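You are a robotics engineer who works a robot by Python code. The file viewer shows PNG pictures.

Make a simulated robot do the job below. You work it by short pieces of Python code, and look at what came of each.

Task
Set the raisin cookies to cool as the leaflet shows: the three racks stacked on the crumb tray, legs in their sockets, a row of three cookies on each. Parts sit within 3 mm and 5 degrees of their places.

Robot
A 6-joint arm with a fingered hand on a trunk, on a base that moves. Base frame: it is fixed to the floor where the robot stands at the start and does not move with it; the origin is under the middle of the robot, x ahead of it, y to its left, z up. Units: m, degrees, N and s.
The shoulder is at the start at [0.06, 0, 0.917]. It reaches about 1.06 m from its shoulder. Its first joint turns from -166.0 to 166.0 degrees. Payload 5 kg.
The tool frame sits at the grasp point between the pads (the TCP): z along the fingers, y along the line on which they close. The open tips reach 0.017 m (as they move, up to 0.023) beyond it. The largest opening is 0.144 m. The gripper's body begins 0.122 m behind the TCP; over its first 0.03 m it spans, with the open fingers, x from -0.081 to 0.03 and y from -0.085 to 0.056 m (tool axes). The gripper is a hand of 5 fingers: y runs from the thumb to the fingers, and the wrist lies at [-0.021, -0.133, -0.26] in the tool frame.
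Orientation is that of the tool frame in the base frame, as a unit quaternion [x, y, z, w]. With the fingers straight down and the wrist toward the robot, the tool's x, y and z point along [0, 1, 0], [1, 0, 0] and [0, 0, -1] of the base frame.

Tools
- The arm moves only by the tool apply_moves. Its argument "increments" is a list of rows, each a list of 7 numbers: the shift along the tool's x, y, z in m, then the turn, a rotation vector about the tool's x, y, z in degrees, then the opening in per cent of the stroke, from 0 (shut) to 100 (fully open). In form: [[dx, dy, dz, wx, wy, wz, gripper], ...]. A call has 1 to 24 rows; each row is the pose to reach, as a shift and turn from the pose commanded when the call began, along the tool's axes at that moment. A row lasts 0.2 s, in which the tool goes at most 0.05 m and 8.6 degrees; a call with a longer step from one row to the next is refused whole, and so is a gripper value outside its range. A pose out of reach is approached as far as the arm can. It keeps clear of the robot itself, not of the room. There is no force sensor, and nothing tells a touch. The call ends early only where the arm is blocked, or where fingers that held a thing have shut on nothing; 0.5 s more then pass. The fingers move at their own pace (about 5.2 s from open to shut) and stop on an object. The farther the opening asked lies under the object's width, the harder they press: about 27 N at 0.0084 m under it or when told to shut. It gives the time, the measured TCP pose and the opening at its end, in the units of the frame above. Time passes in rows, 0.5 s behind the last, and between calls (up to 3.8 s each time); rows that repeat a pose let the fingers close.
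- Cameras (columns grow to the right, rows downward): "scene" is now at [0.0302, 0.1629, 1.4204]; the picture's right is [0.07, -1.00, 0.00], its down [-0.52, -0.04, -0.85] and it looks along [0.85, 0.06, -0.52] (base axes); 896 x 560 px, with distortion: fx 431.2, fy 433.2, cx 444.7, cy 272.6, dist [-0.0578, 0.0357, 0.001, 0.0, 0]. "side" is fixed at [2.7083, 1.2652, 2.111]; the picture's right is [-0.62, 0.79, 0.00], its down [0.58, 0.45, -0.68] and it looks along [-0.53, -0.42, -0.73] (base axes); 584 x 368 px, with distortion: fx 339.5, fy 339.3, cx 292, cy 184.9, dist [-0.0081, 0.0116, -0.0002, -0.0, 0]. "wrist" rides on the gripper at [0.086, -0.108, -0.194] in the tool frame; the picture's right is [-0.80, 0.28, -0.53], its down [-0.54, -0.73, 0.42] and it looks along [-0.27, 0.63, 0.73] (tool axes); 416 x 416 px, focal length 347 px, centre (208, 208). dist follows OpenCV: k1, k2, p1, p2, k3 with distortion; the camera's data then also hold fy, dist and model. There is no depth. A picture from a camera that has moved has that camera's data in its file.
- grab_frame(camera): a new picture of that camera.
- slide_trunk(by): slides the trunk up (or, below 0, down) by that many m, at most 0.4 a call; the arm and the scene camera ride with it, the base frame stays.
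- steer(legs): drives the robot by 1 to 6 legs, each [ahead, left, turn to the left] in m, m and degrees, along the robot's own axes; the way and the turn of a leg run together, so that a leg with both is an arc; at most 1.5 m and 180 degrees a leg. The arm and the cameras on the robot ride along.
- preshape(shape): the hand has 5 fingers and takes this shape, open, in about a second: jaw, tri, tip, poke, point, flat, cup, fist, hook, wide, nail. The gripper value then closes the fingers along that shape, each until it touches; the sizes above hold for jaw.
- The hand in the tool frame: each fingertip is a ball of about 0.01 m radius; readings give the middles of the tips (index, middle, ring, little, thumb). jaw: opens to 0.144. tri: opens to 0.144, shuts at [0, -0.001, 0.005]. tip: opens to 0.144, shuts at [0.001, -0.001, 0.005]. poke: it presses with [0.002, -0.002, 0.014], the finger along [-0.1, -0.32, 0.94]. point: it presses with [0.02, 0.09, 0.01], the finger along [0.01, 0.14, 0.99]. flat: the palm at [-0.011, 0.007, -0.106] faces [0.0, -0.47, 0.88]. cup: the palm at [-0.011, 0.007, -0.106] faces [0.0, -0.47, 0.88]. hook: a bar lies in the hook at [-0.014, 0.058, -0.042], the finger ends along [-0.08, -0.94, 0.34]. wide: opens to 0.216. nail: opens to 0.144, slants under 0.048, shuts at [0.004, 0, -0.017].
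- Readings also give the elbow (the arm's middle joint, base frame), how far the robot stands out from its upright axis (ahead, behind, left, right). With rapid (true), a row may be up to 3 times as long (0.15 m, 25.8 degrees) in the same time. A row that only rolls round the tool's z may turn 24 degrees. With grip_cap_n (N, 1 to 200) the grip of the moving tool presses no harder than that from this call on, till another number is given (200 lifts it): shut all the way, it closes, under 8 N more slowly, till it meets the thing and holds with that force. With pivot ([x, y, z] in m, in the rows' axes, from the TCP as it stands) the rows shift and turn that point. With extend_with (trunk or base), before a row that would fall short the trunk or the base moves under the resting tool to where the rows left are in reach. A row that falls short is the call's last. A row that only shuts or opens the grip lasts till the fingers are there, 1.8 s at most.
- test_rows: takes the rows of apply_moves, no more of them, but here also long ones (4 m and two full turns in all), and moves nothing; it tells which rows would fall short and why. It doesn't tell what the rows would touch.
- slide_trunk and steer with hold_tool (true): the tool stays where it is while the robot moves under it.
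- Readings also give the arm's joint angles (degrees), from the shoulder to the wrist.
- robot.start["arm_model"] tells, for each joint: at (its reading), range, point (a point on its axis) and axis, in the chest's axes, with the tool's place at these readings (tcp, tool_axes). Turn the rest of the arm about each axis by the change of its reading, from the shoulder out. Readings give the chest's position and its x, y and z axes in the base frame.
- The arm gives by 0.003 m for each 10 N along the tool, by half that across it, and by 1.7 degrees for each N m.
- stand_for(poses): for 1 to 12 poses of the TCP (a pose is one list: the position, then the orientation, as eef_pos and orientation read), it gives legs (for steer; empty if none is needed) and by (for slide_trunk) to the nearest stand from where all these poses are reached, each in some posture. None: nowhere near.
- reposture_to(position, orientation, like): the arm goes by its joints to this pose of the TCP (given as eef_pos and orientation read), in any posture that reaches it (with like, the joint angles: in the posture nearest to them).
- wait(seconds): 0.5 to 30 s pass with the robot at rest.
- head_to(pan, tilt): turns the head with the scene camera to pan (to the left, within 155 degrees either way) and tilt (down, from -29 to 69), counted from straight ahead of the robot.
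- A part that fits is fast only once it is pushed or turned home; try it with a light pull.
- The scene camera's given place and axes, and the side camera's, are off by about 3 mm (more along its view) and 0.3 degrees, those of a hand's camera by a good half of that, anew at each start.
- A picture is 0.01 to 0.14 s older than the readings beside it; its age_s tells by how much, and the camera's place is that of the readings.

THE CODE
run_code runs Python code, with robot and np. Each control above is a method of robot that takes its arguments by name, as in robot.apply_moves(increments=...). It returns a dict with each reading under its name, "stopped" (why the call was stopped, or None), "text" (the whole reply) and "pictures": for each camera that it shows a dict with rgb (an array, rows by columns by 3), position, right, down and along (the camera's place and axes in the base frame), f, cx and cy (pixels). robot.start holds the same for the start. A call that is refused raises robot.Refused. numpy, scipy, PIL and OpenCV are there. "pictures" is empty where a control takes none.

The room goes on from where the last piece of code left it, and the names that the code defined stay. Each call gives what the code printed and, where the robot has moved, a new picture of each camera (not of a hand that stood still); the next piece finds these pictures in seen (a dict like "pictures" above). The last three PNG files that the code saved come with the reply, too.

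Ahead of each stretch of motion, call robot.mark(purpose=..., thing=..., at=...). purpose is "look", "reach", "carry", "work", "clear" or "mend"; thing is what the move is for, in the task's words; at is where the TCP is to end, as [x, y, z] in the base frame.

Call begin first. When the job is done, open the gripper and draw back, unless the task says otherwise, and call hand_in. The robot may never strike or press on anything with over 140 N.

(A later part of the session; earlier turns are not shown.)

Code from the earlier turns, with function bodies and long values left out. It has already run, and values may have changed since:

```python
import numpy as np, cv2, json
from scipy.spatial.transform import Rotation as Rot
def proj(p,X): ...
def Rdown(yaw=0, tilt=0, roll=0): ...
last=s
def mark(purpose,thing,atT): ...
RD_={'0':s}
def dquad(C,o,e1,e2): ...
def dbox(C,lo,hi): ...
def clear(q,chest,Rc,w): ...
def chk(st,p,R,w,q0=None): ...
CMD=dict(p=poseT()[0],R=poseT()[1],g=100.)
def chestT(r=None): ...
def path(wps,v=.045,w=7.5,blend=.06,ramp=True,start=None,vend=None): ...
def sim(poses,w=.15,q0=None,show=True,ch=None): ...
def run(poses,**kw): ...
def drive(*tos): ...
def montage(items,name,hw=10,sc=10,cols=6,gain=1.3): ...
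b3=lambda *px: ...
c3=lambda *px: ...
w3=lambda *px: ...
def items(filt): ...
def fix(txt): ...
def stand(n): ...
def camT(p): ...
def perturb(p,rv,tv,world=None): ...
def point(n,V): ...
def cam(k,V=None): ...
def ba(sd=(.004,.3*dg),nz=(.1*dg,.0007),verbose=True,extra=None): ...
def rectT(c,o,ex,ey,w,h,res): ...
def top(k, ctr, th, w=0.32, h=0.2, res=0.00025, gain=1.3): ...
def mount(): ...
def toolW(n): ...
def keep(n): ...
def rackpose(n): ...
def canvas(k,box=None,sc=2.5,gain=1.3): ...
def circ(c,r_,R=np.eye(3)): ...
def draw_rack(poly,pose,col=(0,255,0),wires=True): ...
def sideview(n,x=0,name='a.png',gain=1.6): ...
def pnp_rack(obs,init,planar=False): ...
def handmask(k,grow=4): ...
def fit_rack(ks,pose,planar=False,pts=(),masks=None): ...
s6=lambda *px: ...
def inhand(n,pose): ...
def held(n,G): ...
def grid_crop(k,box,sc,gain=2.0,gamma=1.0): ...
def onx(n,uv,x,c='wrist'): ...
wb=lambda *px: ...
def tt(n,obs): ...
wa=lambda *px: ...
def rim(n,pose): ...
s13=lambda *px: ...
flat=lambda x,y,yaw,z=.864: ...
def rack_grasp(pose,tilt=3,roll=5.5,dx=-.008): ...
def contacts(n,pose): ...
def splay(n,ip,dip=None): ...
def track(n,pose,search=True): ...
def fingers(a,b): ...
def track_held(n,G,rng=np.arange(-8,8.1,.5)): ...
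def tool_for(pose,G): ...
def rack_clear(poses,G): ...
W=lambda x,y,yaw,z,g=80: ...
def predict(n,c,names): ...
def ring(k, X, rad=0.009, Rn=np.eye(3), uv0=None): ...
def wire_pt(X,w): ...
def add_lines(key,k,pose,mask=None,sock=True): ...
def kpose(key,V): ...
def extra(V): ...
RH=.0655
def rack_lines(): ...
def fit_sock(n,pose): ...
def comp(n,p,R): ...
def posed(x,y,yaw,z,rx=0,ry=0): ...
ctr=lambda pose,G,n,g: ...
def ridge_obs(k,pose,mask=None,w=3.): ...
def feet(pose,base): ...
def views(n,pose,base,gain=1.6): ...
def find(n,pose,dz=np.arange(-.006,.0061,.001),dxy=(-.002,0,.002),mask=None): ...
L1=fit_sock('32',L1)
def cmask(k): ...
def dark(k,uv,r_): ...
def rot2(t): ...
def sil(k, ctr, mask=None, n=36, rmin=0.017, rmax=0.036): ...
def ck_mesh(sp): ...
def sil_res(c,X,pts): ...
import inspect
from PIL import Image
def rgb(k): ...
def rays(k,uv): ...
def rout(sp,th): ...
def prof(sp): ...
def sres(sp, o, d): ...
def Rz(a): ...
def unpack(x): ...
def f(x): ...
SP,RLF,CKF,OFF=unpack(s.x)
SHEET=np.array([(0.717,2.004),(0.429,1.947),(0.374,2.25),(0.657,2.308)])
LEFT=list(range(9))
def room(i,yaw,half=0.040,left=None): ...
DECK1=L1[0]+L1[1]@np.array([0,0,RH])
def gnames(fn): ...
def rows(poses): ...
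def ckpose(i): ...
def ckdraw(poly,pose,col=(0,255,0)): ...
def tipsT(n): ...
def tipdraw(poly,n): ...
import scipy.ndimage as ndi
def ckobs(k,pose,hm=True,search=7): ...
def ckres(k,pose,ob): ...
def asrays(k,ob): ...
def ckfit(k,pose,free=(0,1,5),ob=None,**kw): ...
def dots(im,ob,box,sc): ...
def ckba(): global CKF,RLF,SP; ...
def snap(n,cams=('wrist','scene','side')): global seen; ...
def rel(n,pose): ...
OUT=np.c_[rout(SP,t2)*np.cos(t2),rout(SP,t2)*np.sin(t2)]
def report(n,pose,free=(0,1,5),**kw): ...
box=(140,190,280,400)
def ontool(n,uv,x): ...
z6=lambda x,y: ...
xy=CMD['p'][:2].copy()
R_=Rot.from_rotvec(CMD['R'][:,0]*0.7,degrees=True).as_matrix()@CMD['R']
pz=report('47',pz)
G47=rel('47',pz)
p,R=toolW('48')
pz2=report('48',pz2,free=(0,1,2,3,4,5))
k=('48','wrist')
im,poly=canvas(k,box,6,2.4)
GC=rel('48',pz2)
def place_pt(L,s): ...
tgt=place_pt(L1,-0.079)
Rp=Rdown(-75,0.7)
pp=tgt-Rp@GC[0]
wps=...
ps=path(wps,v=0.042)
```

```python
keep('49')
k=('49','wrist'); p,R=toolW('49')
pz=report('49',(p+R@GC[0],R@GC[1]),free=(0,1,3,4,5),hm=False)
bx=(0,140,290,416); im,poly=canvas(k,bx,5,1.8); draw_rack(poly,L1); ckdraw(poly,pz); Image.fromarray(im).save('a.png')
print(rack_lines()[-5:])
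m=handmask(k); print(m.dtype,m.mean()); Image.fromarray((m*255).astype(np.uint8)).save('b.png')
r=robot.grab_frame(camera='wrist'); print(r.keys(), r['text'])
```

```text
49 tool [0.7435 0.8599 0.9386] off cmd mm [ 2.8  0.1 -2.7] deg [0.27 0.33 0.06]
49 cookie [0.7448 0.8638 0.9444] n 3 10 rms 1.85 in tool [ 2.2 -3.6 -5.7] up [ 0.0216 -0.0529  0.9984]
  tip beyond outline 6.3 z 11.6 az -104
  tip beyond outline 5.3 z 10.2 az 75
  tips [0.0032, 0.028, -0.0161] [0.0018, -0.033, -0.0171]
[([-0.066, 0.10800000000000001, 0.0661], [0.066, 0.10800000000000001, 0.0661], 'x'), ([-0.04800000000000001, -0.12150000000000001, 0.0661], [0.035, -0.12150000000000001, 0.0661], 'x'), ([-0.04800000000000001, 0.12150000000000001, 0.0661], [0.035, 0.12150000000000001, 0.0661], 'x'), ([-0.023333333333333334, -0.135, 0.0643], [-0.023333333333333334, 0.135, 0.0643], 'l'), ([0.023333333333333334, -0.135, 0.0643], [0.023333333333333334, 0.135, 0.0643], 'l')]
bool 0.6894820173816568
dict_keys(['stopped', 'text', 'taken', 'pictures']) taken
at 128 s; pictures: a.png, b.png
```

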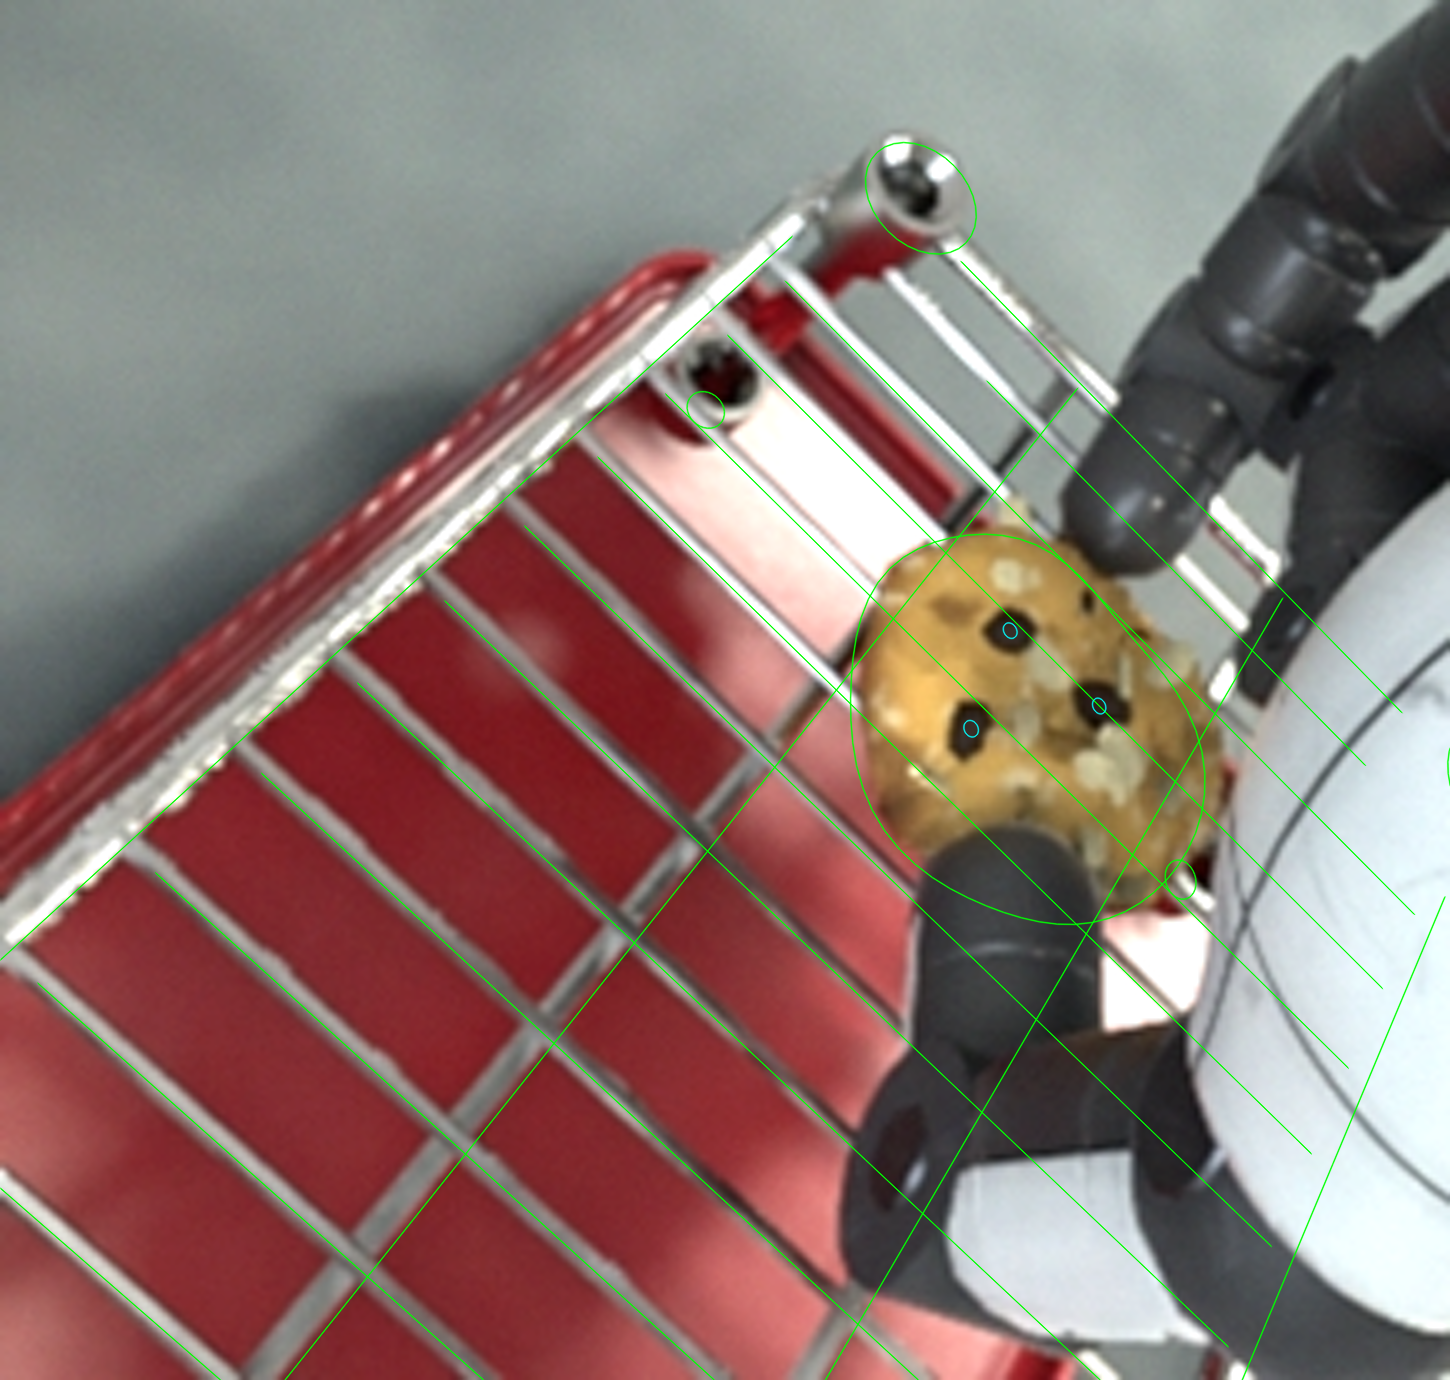

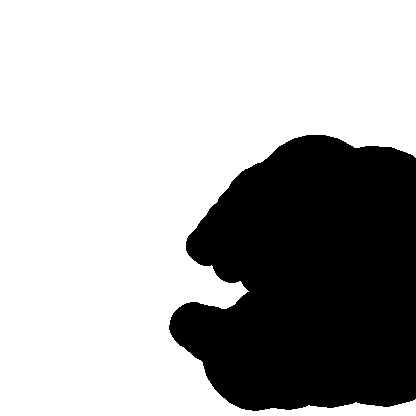

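```python
from scipy.optimize import minimize
NAILMASK=np.ones((416,416),np.uint8)
cv2.fillPoly(NAILMASK,[np.array([(300,105),(416,95),(416,416),(175,416),(155,385),(176,335),(176,300),(215,292),(238,305),(238,262),(205,255),(208,220),(262,140)],np.int32)],0)
def yellow(k):
    a=ndi.gaussian_filter(rgb(k).astype(float),(0.7,0.7,0)); return np.log((a[...,1]+8)/(a[...,2]+8))
def rackmask(k):
    return (NAILMASK>0)&~ndi.binary_dilation(ndi.binary_fill_holes(ndi.binary_opening(yellow(k)>0.35,iterations=2)),iterations=5)
def wirefit(k,pose,free=(0,1,5),mask=None,rng=3):
    c=cam(k); o=np.array(c['position']); mask=rackmask(k) if mask is None else mask
    a=np.sqrt(rgb(k).astype(float)+10)
    gx=[ndi.gaussian_filter(a[...,q],0.6,order=(0,1)) for q in range(3)]; gy=[ndi.gaussian_filter(a[...,q],0.6,order=(1,0)) for q in range(3)]
    gx=ndi.spline_filter(sum(gx)/3); gy=ndi.spline_filter(sum(gy)/3)
    X=[];D=[];Rr=[]
    for p0,p1,t in rack_lines():
        if t=='rim': continue
        p0,p1=np.array(p0),np.array(p1); n=int(np.linalg.norm(p1-p0)/0.0015)
        for s in np.linspace(0.03,0.97,n):
            x=p0+s*(p1-p0)
            if t=='x' and abs(abs(x[0])-0.02333)<0.004: continue
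            if t=='l' and abs((x[1]/0.0135+0.5)%1-0.5)<0.2: continue
            X.append(x);D.append((p1-p0)/np.linalg.norm(p1-p0));Rr.append(WR[t])
    X,D,Rr=map(np.array,(X,D,Rr)); Xw=pose[0]+X@pose[1].T; U=proj(c,Xw)
    ok=(U.min(1)>6)&(U.max(1)<409)&((Xw-o)@np.array(c['along'])>0.05); ok[ok]&=mask[U[ok,1].astype(int),U[ok,0].astype(int)]
    X,D,Rr,Xw=X[ok],D[ok],Rr[ok],Xw[ok]; N=np.cross(D@pose[1].T,Xw-o); N/=np.linalg.norm(N,axis=1)[:,None]; piv=Xw.mean(0)
    tt=proj(c,Xw+0.001*D@pose[1].T)-proj(c,Xw); nn=np.c_[-tt[:,1],tt[:,0]]; nn/=np.linalg.norm(nn,axis=1)[:,None]
    def mk(x):
        v=np.zeros(6); v[list(free)]=x; Q=Rot.from_rotvec(v[3:],degrees=True).as_matrix(); return (piv+Q@(pose[0]-piv)+v[:3]*1e-3,Q@pose[1])
    def sc(x):
        pz=mk(x); Xw=pz[0]+X@pz[1].T; g=[]
        for s in (-1,1):
            U=proj(c,Xw+s*Rr[:,None]*N)[:,::-1].T
            g.append(np.abs(ndi.map_coordinates(gx,U,prefilter=False)*nn[:,0]+ndi.map_coordinates(gy,U,prefilter=False)*nn[:,1]))
        return -np.mean(np.sqrt(g[0]*g[1]+0.002))
    z=np.zeros(len(free)-2)
    x0=min((np.r_[dx,dy,z] for dx in np.arange(-rng,rng+.1,0.5) for dy in np.arange(-rng,rng+.1,0.5)),key=sc)
    s=minimize(sc,x0,method='Nelder-Mead',options=dict(initial_simplex=np.vstack([x0,x0+0.4*np.eye(len(x0))]),xatol=0.01,fatol=1e-5))
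    print(k,'wirefit',np.round(s.x,2),'score %.3f'%-s.fun,len(X)); return mk(s.x)
for wr in [(0.0008,0.0013),(0.0009,0.0015),(0.001,0.0017),(0.0012,0.002)]:
    WR=dict(x=wr[0],l=wr[1]); La=wirefit(k,L1)
WR=dict(x=0.001,l=0.0016)
La=wirefit(k,L1); Lb=wirefit(k,La,free=(0,1,2,5),rng=0); Lc=wirefit(k,Lb,free=(0,1,2,3,4,5),rng=0)
for L_ in (L1,La,Lb,Lc): print(place_pt(L_,-0.079))
im,poly=canvas(k,bx,5,1.8); draw_rack(poly,Lb); Image.fromarray(im).save('a.png')
```

```text
('49', 'wrist') wirefit [ 1.88 -0.35 -0.74] score 0.888 409
('49', 'wrist') wirefit [ 1.97 -0.36 -0.75] score 0.885 409
('49', 'wrist') wirefit [ 2.01 -0.43 -0.47] score 0.856 409
('49', 'wrist') wirefit [ 2.12 -0.62 -0.31] score 0.774 409
('49', 'wrist') wirefit [ 2.01 -0.39 -0.56] score 0.855 409
('49', 'wrist') wirefit [0.28 0.15 1.04 0.32] score 0.876 425
('49', 'wrist') wirefit [ 0.06  0.09  0.32  0.2   0.08 -0.03] score 0.870 428
[0.742  0.8628 0.9351]
[0.7436 0.8627 0.9351]
[0.7441 0.8627 0.9362]
[0.7442 0.8628 0.9364]
at 128 s; pictures: a.png
```

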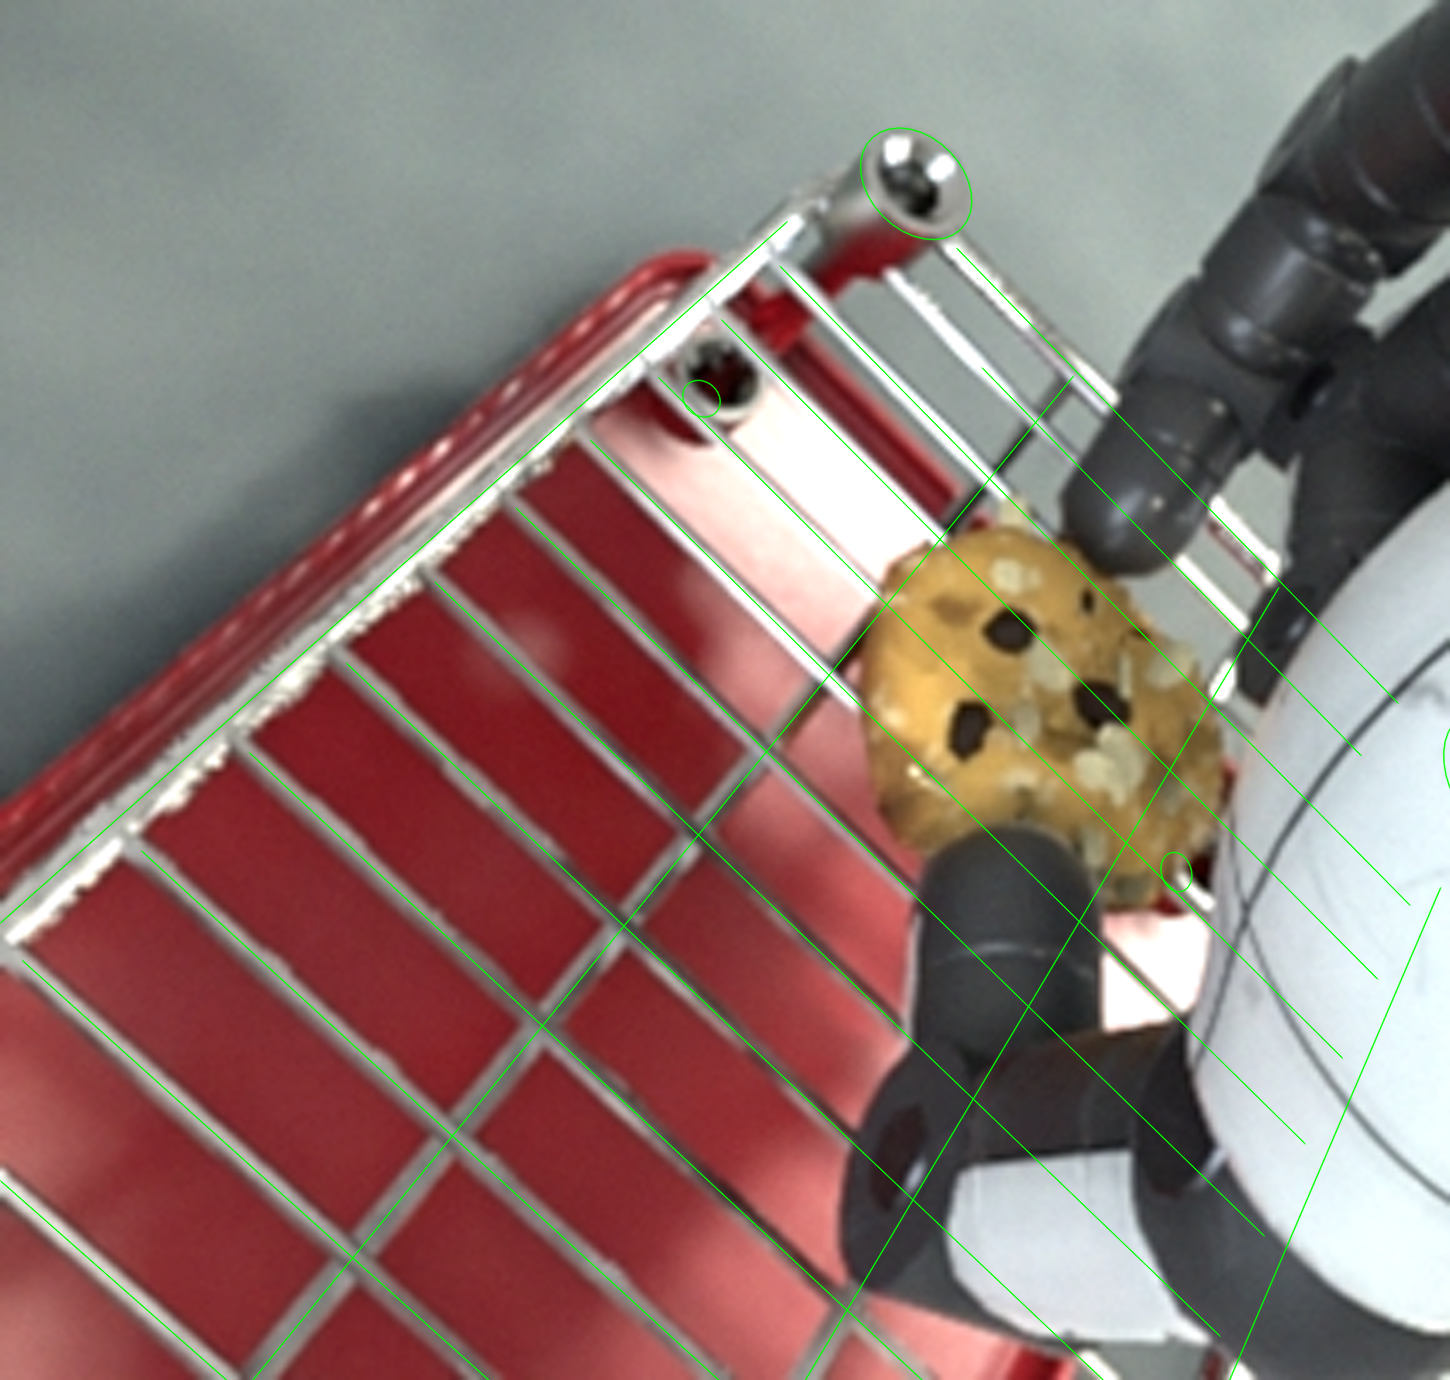

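```python
WR=dict(x=0.0009,l=0.0015)
def place_pt(L,s): return L[0]+L[1]@np.array([0,s,0.067])
def ckobs2(k,pose,search=7):
    rs,_=ckobs(k,pose,search=search); c=cam(k); a=ndi.gaussian_filter(rgb(k).astype(float),(0.5,0.5,0))
    uv=proj(c,pose[0]+RLF@pose[1].T); sh=np.mean([u-uv[j] for j,u in rs],0) if rs else np.zeros(2)
    yl=np.log((a[...,1]+8)/(a[...,2]+8))
    th=np.linspace(0,2*np.pi,120,endpoint=False); zs,ss=prof(SP); rr=rout(SP,th)
    X=np.vstack([np.c_[rr*s*np.cos(th),rr*s*np.sin(th),np.full(120,z)] for z,s in zip(zs,ss)])
    U=proj(c,pose[0]+X@pose[1].T)+sh; cen=proj(c,(pose[0]+pose[1]@[0,0,0.004])[None])[0]+sh
    an=np.arctan2(*(U-cen).T[::-1]); rad=np.linalg.norm(U-cen,axis=1); pts=[]
    hm=np.ones(yl.shape,np.uint8)
    if k[1]=='wrist':
        tp=tipsT(k[0]); 
        for t,r_ in ((tp[0],0.0115),(tp[2],0.0135)):
            u=proj(c,t[None])[0]; cv2.circle(hm,(int(u[0]),int(u[1])),int(r_*c['f']/((t-c['position'])@c['along']))+1,0,-1)
        cv2.fillPoly(hm,[np.array([(416,100),(262,255),(243,295),(236,345),(225,416),(416,416)],np.int32)],0)
        u=proj(c,tp[2][None])[0]; cv2.rectangle(hm,(int(u[0])-22,int(u[1])),(int(u[0])+21,416),0,-1)
    for t in np.linspace(-np.pi,np.pi,60,endpoint=False):
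        m=np.abs((an-t+np.pi)%(2*np.pi)-np.pi)<0.05; r0=rad[m].max(); e=np.array([np.cos(t),np.sin(t)])
        s=np.arange(-5,5.01,0.25); Q=cen+(r0+s)[:,None]*e
        if Q.min()<1 or Q[:,0].max()>a.shape[1]-2 or Q[:,1].max()>a.shape[0]-2: continue
        if not hm[int(Q[20,1]),int(Q[20,0])]: continue
        v=ndi.map_coordinates(yl,Q[:,::-1].T,order=1); vi,vo=np.median(v[:8]),np.median(v[-6:])
        if vi<0.4 or vo>0.22: continue
        mid=0.45*vi+0.55*vo; ii=np.nonzero((v[:-1]>mid)&(v[1:]<=mid))[0]
        if len(ii)!=1: continue
        i0=ii[0]; pts.append(Q[i0]+(Q[i0+1]-Q[i0])*(mid-v[i0])/(v[i0+1]-v[i0]))
    return rs,np.array(pts).reshape(-1,2)
def ckfit2(k,pose,free=(0,1,5),search=7):
    for it in range(2): pose,ob,e=ckfit(k,pose,free=free,ob=ckobs2(k,pose,search))
    print(k,'cookie',pose[0],'up',np.round(pose[1][:,2],3),'n',len(ob[0]),len(ob[1]),'rms %.2f'%e,'in tool',np.round(rel(k[0],pose)[0]*1e3,1)); return pose,ob
pa,ob=ckfit2(k,(p+R@GC[0],R@GC[1])); pb,ob=ckfit2(k,pa,free=(0,1,3,4,5))
tgt=place_pt(Lb,-0.079); d=tgt+[0,0,0.0008]-pb[0]; print(tgt,d*1e3)
assert np.linalg.norm(d[:2])<0.004 and -0.012<d[2]<0
p_=CMD['p'].copy()
run([(p_+d*[0.9,0.9,0.65],CMD['R'],0),(p_+d,CMD['R'],0)])
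GC=rel('49',pb)
snap('50'); k=('50','wrist'); p,R=toolW('50')
Lb=wirefit(k,Lb,free=(0,1,2,5),rng=2); pb,ob=ckfit2(k,(p+R@GC[0],R@GC[1]),free=(0,1,3,4,5)); print('cookie - place',(pb[0]-place_pt(Lb,-0.079))*1e3)
im,poly=canvas(k,bx,5,1.8); ckdraw(poly,pb); dots(im,ob,bx,5); Image.fromarray(im).save('a.png')
```

```text
('49', 'wrist') cookie [0.7446 0.8635 0.9444] up [ 0.013 -0.03   0.999] n 3 29 rms 1.05 in tool [ 2.  -3.4 -5.7]
('49', 'wrist') cookie [0.7442 0.8637 0.9444] up [ 0.047 -0.062  0.997] n 3 30 rms 0.90 in tool [ 1.6 -3.6 -5.7]
[0.7441 0.8627 0.9367] [-0.0953 -0.9835 -6.9221]
t 129.1 at [0.7409 0.8586 0.9316] err mm [ 0.3 -0.3 -2.8] deg [0.22 0.13 0.18] w 0.0374 q [48.3, 57.9, 0.0, 56.7, -37.5, 40.9, 33.5] chest z 1.1758
50 tool [0.7416 0.8583 0.9325] off cmd mm [ 1.  -0.5 -1.9] deg [0.14 0.13 0.08]
('50', 'wrist') wirefit [-2.2  -0.43 -0.9  -0.29] score 0.855 424
('50', 'wrist') cookie [0.7421 0.8619 0.9383] up [ 0.033 -0.003  0.999] n 3 24 rms 1.01 in tool [ 1.4 -3.4 -5.7]
cookie - place [ 0.3242 -0.5598  2.5066]
at 129 s; pictures: scene, wrist, side, a.png
```

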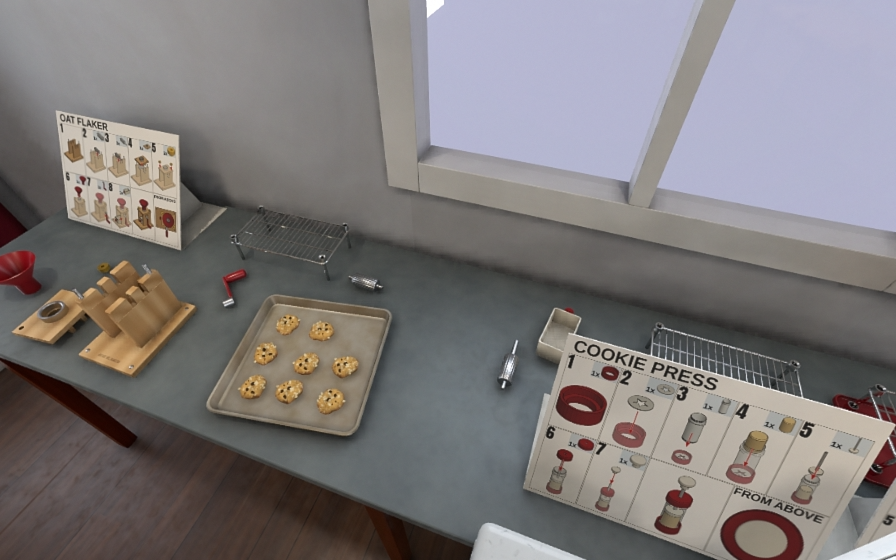

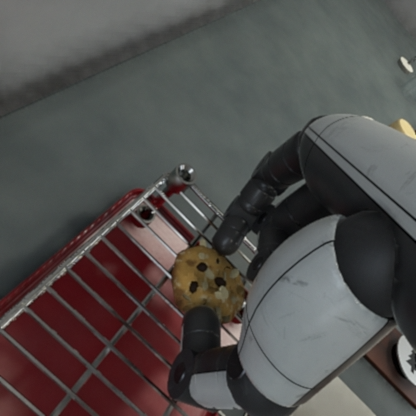

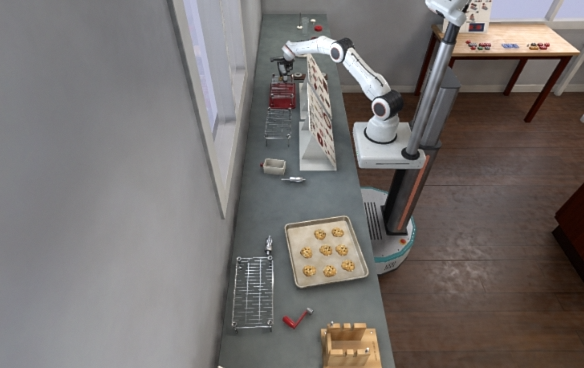

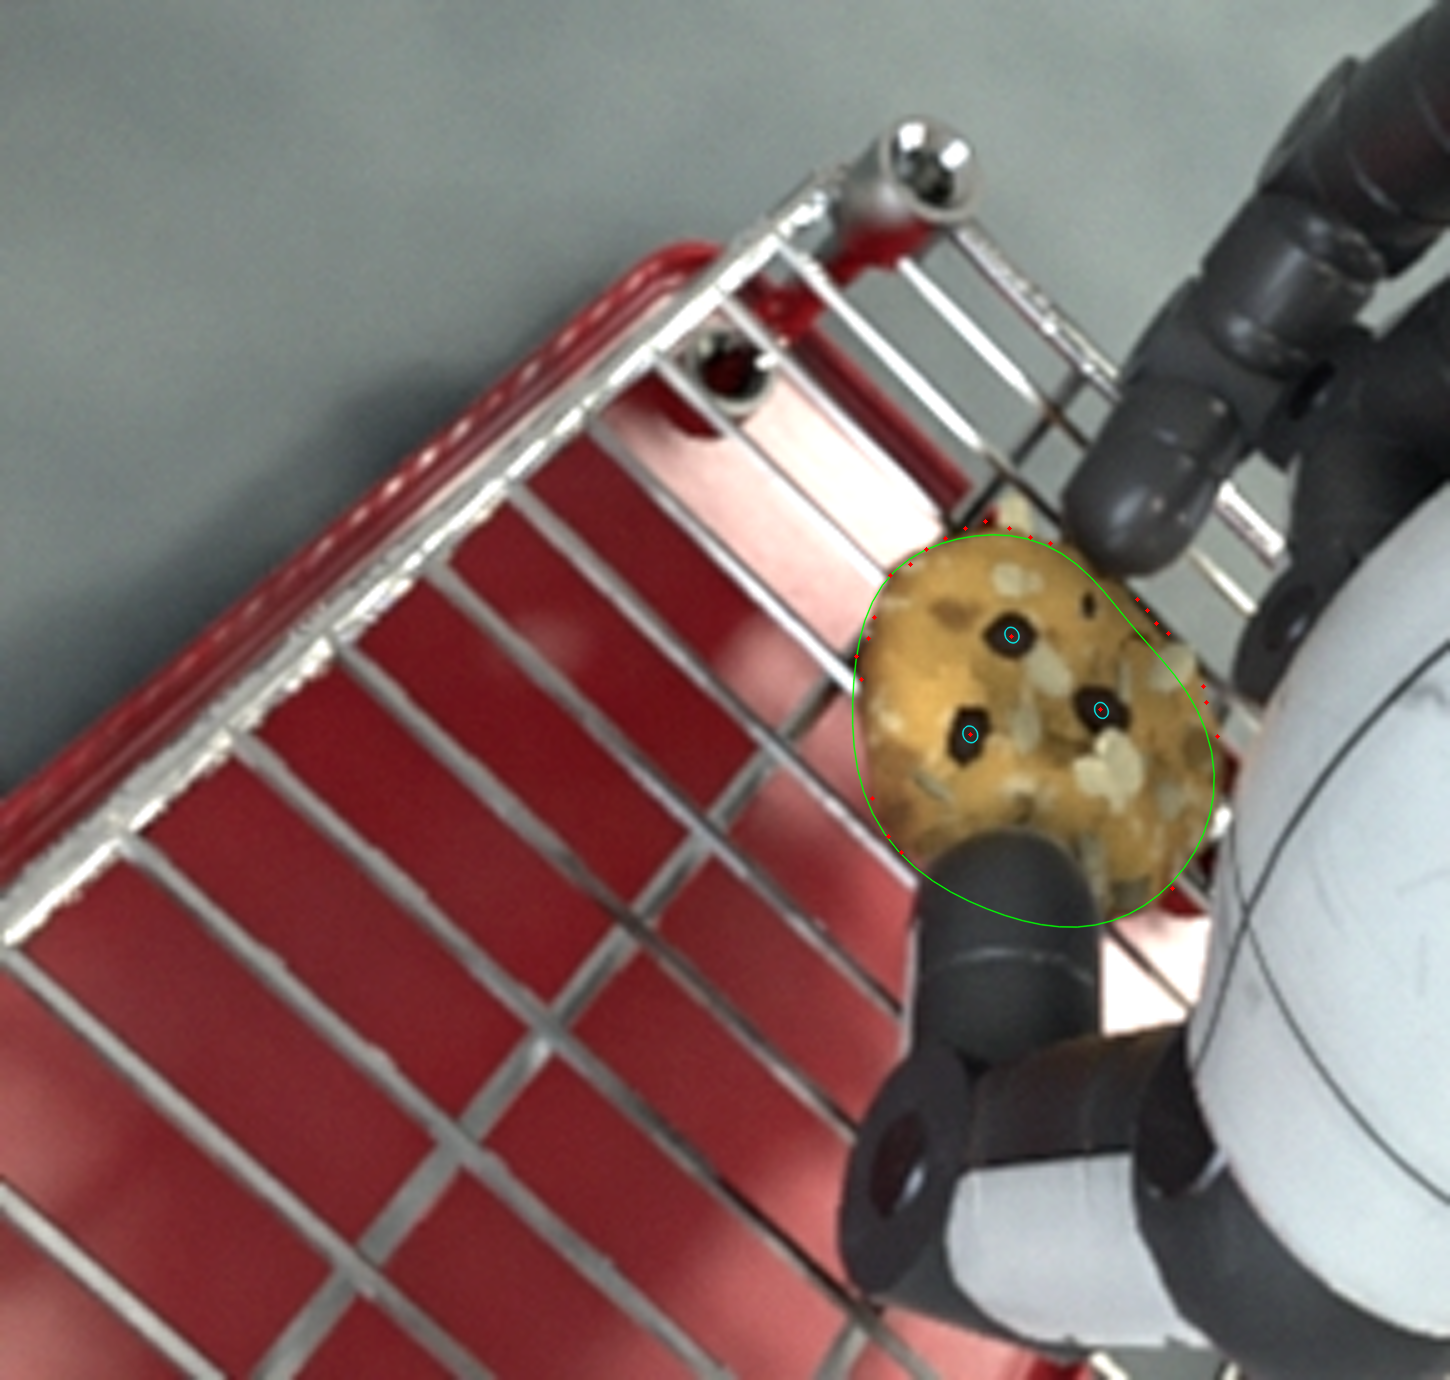

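```python
p_=CMD['p']+[0,0.0003,-0.001]
mark('clear','raisin cookie',p_+[0,0,0.06])
run([(p_,CMD['R'],0),(p_,CMD['R'],33)])
snap('51'); k=('51','wrist'); print(last['fingertips'])
def settled(n,L,s,pose,search=7):
    k=(n,'wrist'); L=wirefit(k,L,free=(0,1,2,5),rng=3); t=place_pt(L,s)
    pb,ob=ckfit2(k,(np.r_[pose[0][:2],t[2]],Rz(np.arctan2(pose[1][1,0],pose[1][0,0]))),search=search); print('cookie - place',np.round((pb[0]-t)*1e3,1))
    im,poly=canvas(k,(0,100,300,416),3,1.7); ckdraw(poly,pb); dots(im,ob,(0,100,300,416),3); draw_rack(poly,L); Image.fromarray(im).save('a.png')
    return L,pb
Lb,pb=settled('51',Lb,-0.079,pb)
```

```text
t 130.3 at [0.7422 0.8571 0.9335] err mm [ 1.5 -2.   0.1] deg [0.31 0.19 0.08] w 0.0482 q [48.3, 58.1, 0.0, 56.2, -37.3, 41.2, 33.3] chest z 1.1758
51 tool [0.7431 0.8577 0.9329] off cmd mm [ 2.5 -1.5 -0.5] deg [0.31 0.21 0.14]
[[0.0023, 0.0338, -0.0168], [-0.0134, -0.0056, -0.0757], [-0.0361, -0.0078, -0.0871], [-0.053, -0.0109, -0.0956], [0.0008, -0.0381, -0.0162]]
('51', 'wrist') wirefit [ 0.79  0.45 -0.53 -0.16] score 0.899 397
('51', 'wrist') cookie [0.7432 0.8597 0.9353] up [0. 0. 1.] n 3 35 rms 0.89 in tool [ 0.6 -2.  -2.3]
cookie - place [ 0.7 -3.3  0. ]
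at 130 s; pictures: scene, wrist, side, a.png
```

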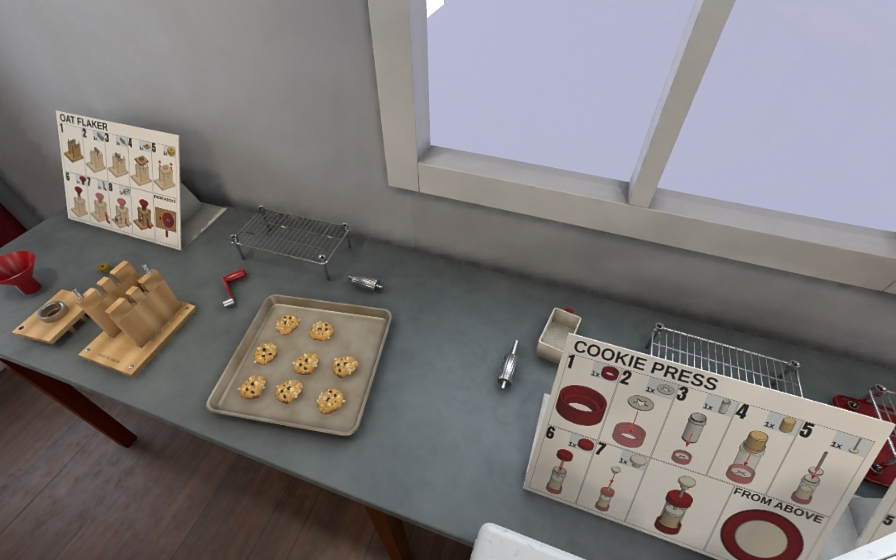

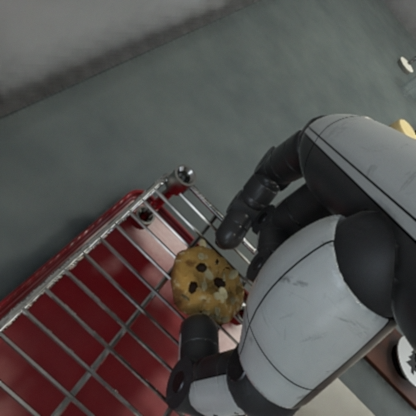

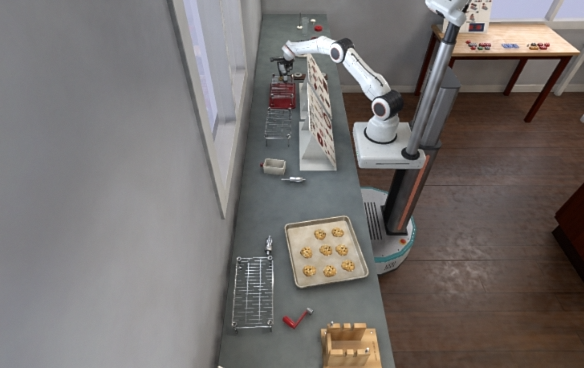

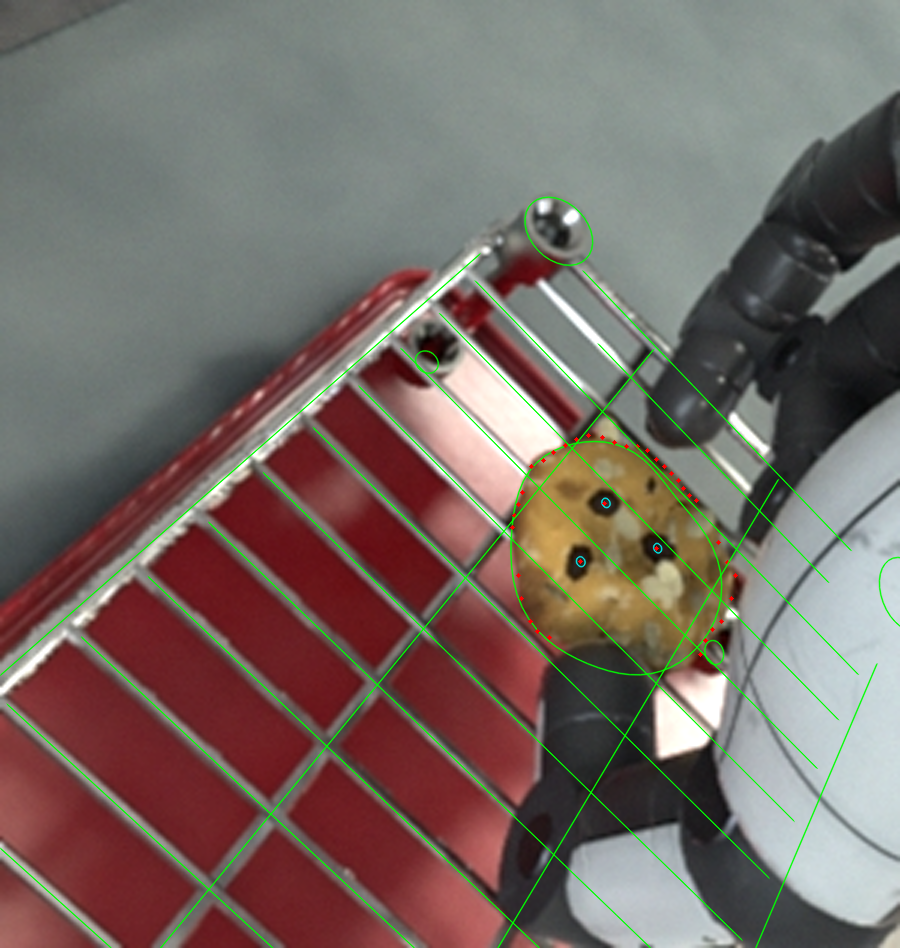

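```python
CZ=0.0013
def place_pt(L,s): return L[0]+L[1]@np.array([0,s,0.067+CZ])
Lb,pb=settled('51',Lb,-0.079,pb)
u=-CMD['R'][:,1].copy(); u[2]=0
p_=CMD['p'].copy(); mark('mend','raisin cookie',p_+u*0.007+[0,0,0.004])
run([(p_+[0,0,0.0035]+u*0.001,CMD['R'],33),(p_+[0,0,0.004]+u*0.0035,CMD['R'],33),(p_+[0,0,0.004]+u*0.0058,CMD['R'],33)])
snap('52'); Lb,pb=settled('52',Lb,-0.079,pb)
def tipsrel(n,pz):
    for t in ((tipsT(n)-pz[0])@pz[1])[[0,2]]:
        an=np.arctan2(t[1],t[0]); print('  tip beyond outline %.1f z %.1f az %.0f'%(np.hypot(*t[:2])*1e3-rout(SP,np.array([an]))[0]*1e3,t[2]*1e3,np.degrees(an)))
    print('  tips',RD_[n]['fingertips'][0],RD_[n]['fingertips'][4])
tipsrel('52',pb)
```

```text
('51', 'wrist') wirefit [ 0.   -0.   -0.01 -0.  ] score 0.893 402
('51', 'wrist') cookie [0.7435 0.8606 0.9365] up [0. 0. 1.] n 3 33 rms 0.90 in tool [ 1.2 -2.8 -3.6]
cookie - place [ 1.1 -2.4  0. ]
t 131.4 at [0.7409 0.8643 0.935 ] err mm [ 1.7 -0.4 -2.4] deg [ 0.34  0.35 -0.14] w 0.0469 q [48.0, 56.8, 0.0, 58.3, -37.8, 40.6, 34.3] chest z 1.1758
52 tool [0.7411 0.8654 0.9339] off cmd mm [ 2.   0.7 -3.5] deg [0.38 0.26 0.02]
('52', 'wrist') wirefit [ 0.2   0.7   0.31 -0.1 ] score 0.898 425
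('52', 'wrist') cookie [0.743  0.8637 0.9369] up [0. 0. 1.] n 3 32 rms 1.21 in tool [ 1.3  2.1 -3. ]
cookie - place [ 0.4 -0.1  0. ]
  tip beyond outline 5.4 z 12.1 az -103
  tip beyond outline 16.9 z 12.7 az 76
  tips [0.0019, 0.0322, -0.0157] [0.0007, -0.0395, -0.0148]
at 131 s; pictures: scene, wrist, side, a.png
```

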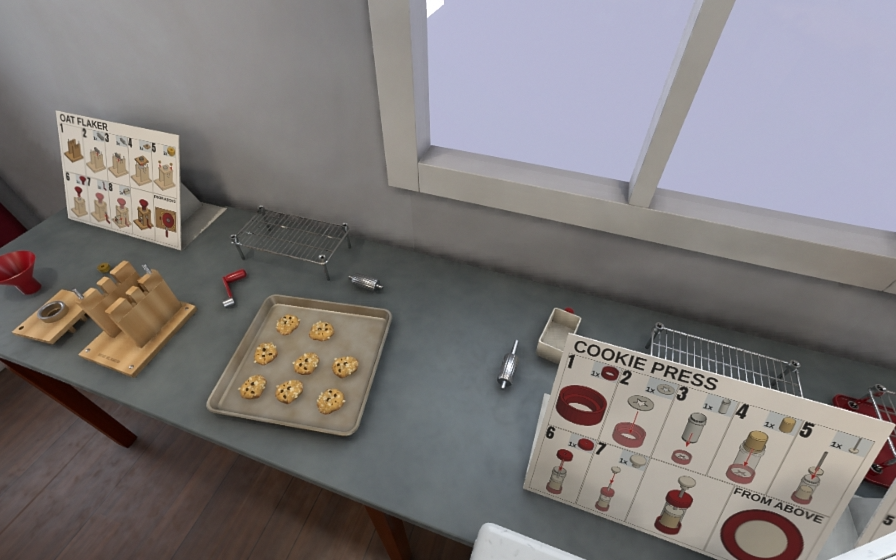

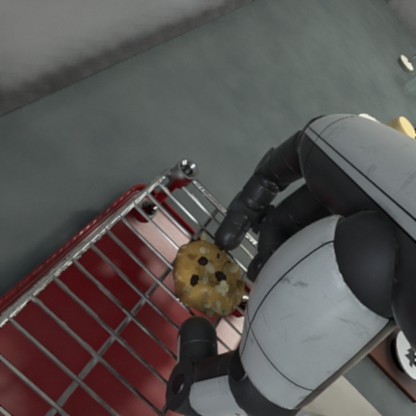

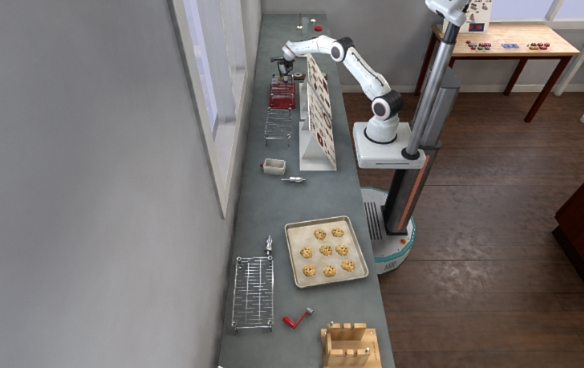

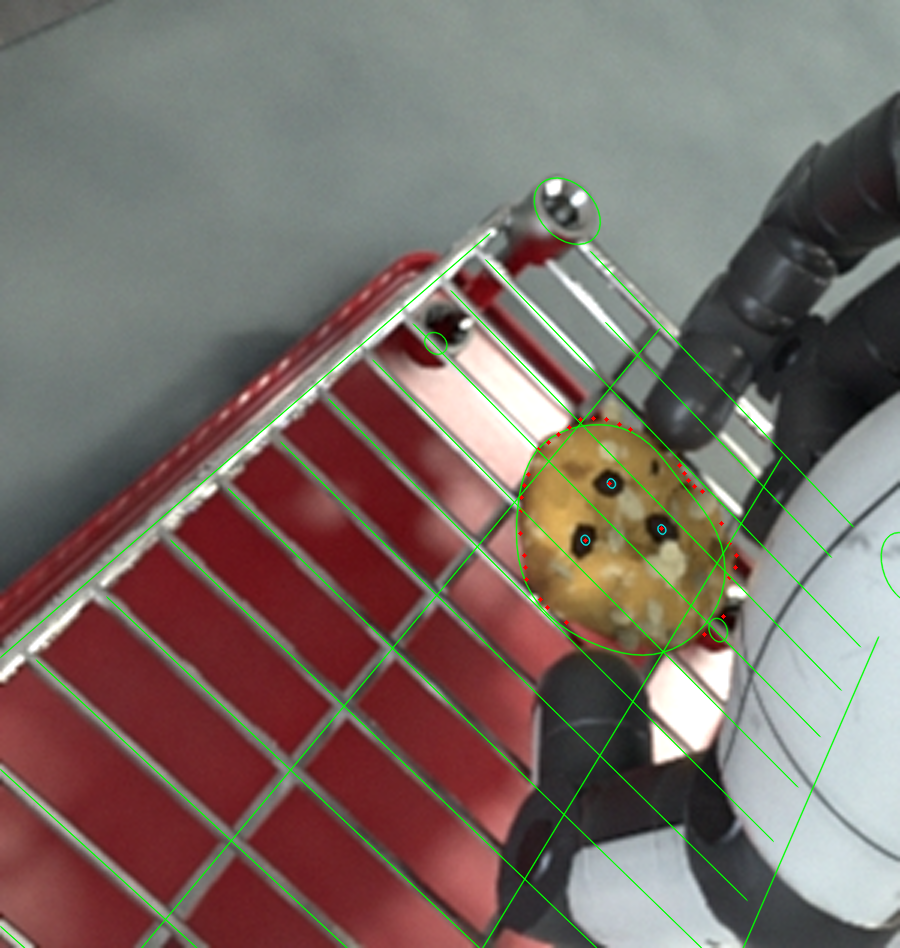

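```python
PLACED={(1,-1):pb}
def supp(a):
    e=np.array([np.cos(np.radians(a)),np.sin(np.radians(a))]); t=np.array([-e[1],e[0]]); s=OUT@e
    return OUT[s.argmax()]@t*1e3,OUT[s.argmin()]@t*1e3,np.ptp(s)*1e3
def slope(a):
    out=[]
    for q in (0,180):
        t=np.radians(a+q+np.array([-10,10.])); r=rout(SP,t); out.append(np.degrees(np.arctan((r[1]-r[0])/(r.mean()*np.radians(20)))))
    return out
for a in range(0,180,10): print(a,np.round(supp(a),1),np.round(slope(a)))
def room(i,yaw,half=0.038,left=None):
    left=LEFT if left is None else left
    Rr=Rdown(yaw); c=CKF[i,:2]; m=1;mr=1
    for sg in (1,-1):
        t=c+(Rr@np.array([0,sg*half,0]))[:2]
        for j in left:
            if j==i: continue
            d=t-CKF[j,:2]; m=min(m,np.linalg.norm(d)-rout(SP,np.array([np.arctan2(d[1],d[0])-CKF[j,2]]))[0]-0.0095)
        for a in range(4):
            e=SHEET[(a+1)%4]-SHEET[a]; e=e/np.linalg.norm(e); d=c+(Rr@np.array([0,sg*(half+0.03),0]))[:2]-SHEET[a]
            mr=min(mr,-(e[0]*d[1]-e[1]*d[0])-0.008)
    return int(round(m*1e3)),int(round(mr*1e3))
for i in LEFT:
    print(i,[(y,int((y-np.degrees(CKF[i,2]))%180),room(i,y)) for y in range(-50,50,10)])
```

```text
0 [-1.8  0.7 54.3] [-2. -3.]
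10 [ 1.8  3.2 54. ] [  2. -11.]
20 [ 1.9  5.1 53.6] [  4. -17.]
30 [ 0.5  6.8 52.8] [  2. -18.]
40 [-0.9  8.3 51.5] [ -3. -13.]
50 [-2.2  8.3 49.7] [-7. -2.]
60 [-3.5 -5.9 49.7] [-8.  8.]
70 [-3.9 -5.2 50. ] [-6. 13.]
80 [-1.6 -3.5 50.2] [-2. 12.]
90 [ 1.8 -2.2 50.7] [2. 7.]
100 [ 2.7 -0.8 51.3] [5. 3.]
110 [ 2.8 -0.4 51.9] [6. 2.]
120 [ 2.9 -1.3 52.5] [6. 2.]
130 [ 2.9 -1.4 53.3] [6. 3.]
140 [ 3.5 -0.4 54.1] [7. 1.]
150 [ 3.6  1.  54.7] [ 7. -3.]
160 [ 2.7  2.4 54.9] [ 6. -6.]
170 [ 1.2  3.3 54.8] [ 3. -5.]
1 [(-50, 161, (17, 9)), (-40, 171, (22, 16)), (-30, 1, (19, 24)), (-20, 11, (14, 34)), (-10, 21, (10, 44)), (0, 31, (7, 56)), (10, 41, (7, 67)), (20, 51, (9, 58)), (30, 61, (12, 47)), (40, 71, (17, 36))]
2 [(-50, 132, (28, 15)), (-40, 142, (27, 14)), (-30, 152, (21, 5)), (-20, 162, (15, -2)), (-10, 172, (10, -7)), (0, 2, (7, -10)), (10, 12, (6, -11)), (20, 22, (8, -10)), (30, 32, (12, -7)), (40, 42, (17, -2))]
3 [(-50, 172, (25, 28)), (-40, 2, (30, 19)), (-30, 12, (24, 10)), (-20, 22, (18, 3)), (-10, 32, (13, -2)), (0, 42, (9, -5)), (10, 52, (8, -7)), (20, 62, (10, -6)), (30, 72, (13, -3)), (40, 82, (18, 2))]
4 [(-50, 124, (15, 81)), (-40, 134, (13, 86)), (-30, 144, (7, 78)), (-20, 154, (1, 71)), (-10, 164, (-4, 66)), (0, 174, (-7, 63)), (10, 4, (-7, 62)), (20, 14, (-4, 63)), (30, 24, (1, 66)), (40, 34, (7, 71))]
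5 [(-50, 145, (12, 30)), (-40, 155, (10, 20)), (-30, 165, (4, 12)), (-20, 175, (-1, 5)), (-10, 5, (-5, 0)), (0, 15, (-6, -3)), (10, 25, (-6, -4)), (20, 35, (-3, -3)), (30, 45, (2, 0)), (40, 55, (8, 5))]
6 [(-50, 108, (23, 1)), (-40, 118, (21, 8)), (-30, 128, (16, 3)), (-20, 138, (12, -4)), (-10, 148, (10, -9)), (0, 158, (9, -13)), (10, 168, (11, -14)), (20, 178, (14, -13)), (30, 8, (19, -10)), (40, 18, (25, -5))]
7 [(-50, 71, (26, -17)), (-40, 81, (20, -10)), (-30, 91, (14, -2)), (-20, 101, (10, 8)), (-10, 111, (7, 18)), (0, 121, (7, 29)), (10, 131, (6, 41)), (20, 141, (5, 33)), (30, 151, (6, 22)), (40, 161, (10, 11))]
8 [(-50, 114, (10, -8)), (-40, 124, (16, -2)), (-30, 134, (22, 7)), (-20, 144, (19, 1)), (-10, 154, (14, -4)), (0, 164, (9, -8)), (10, 174, (6, -9)), (20, 4, (6, -8)), (30, 14, (8, -5)), (40, 24, (11, 0))]
at 131 s; pictures: none, as the robot has not moved
```

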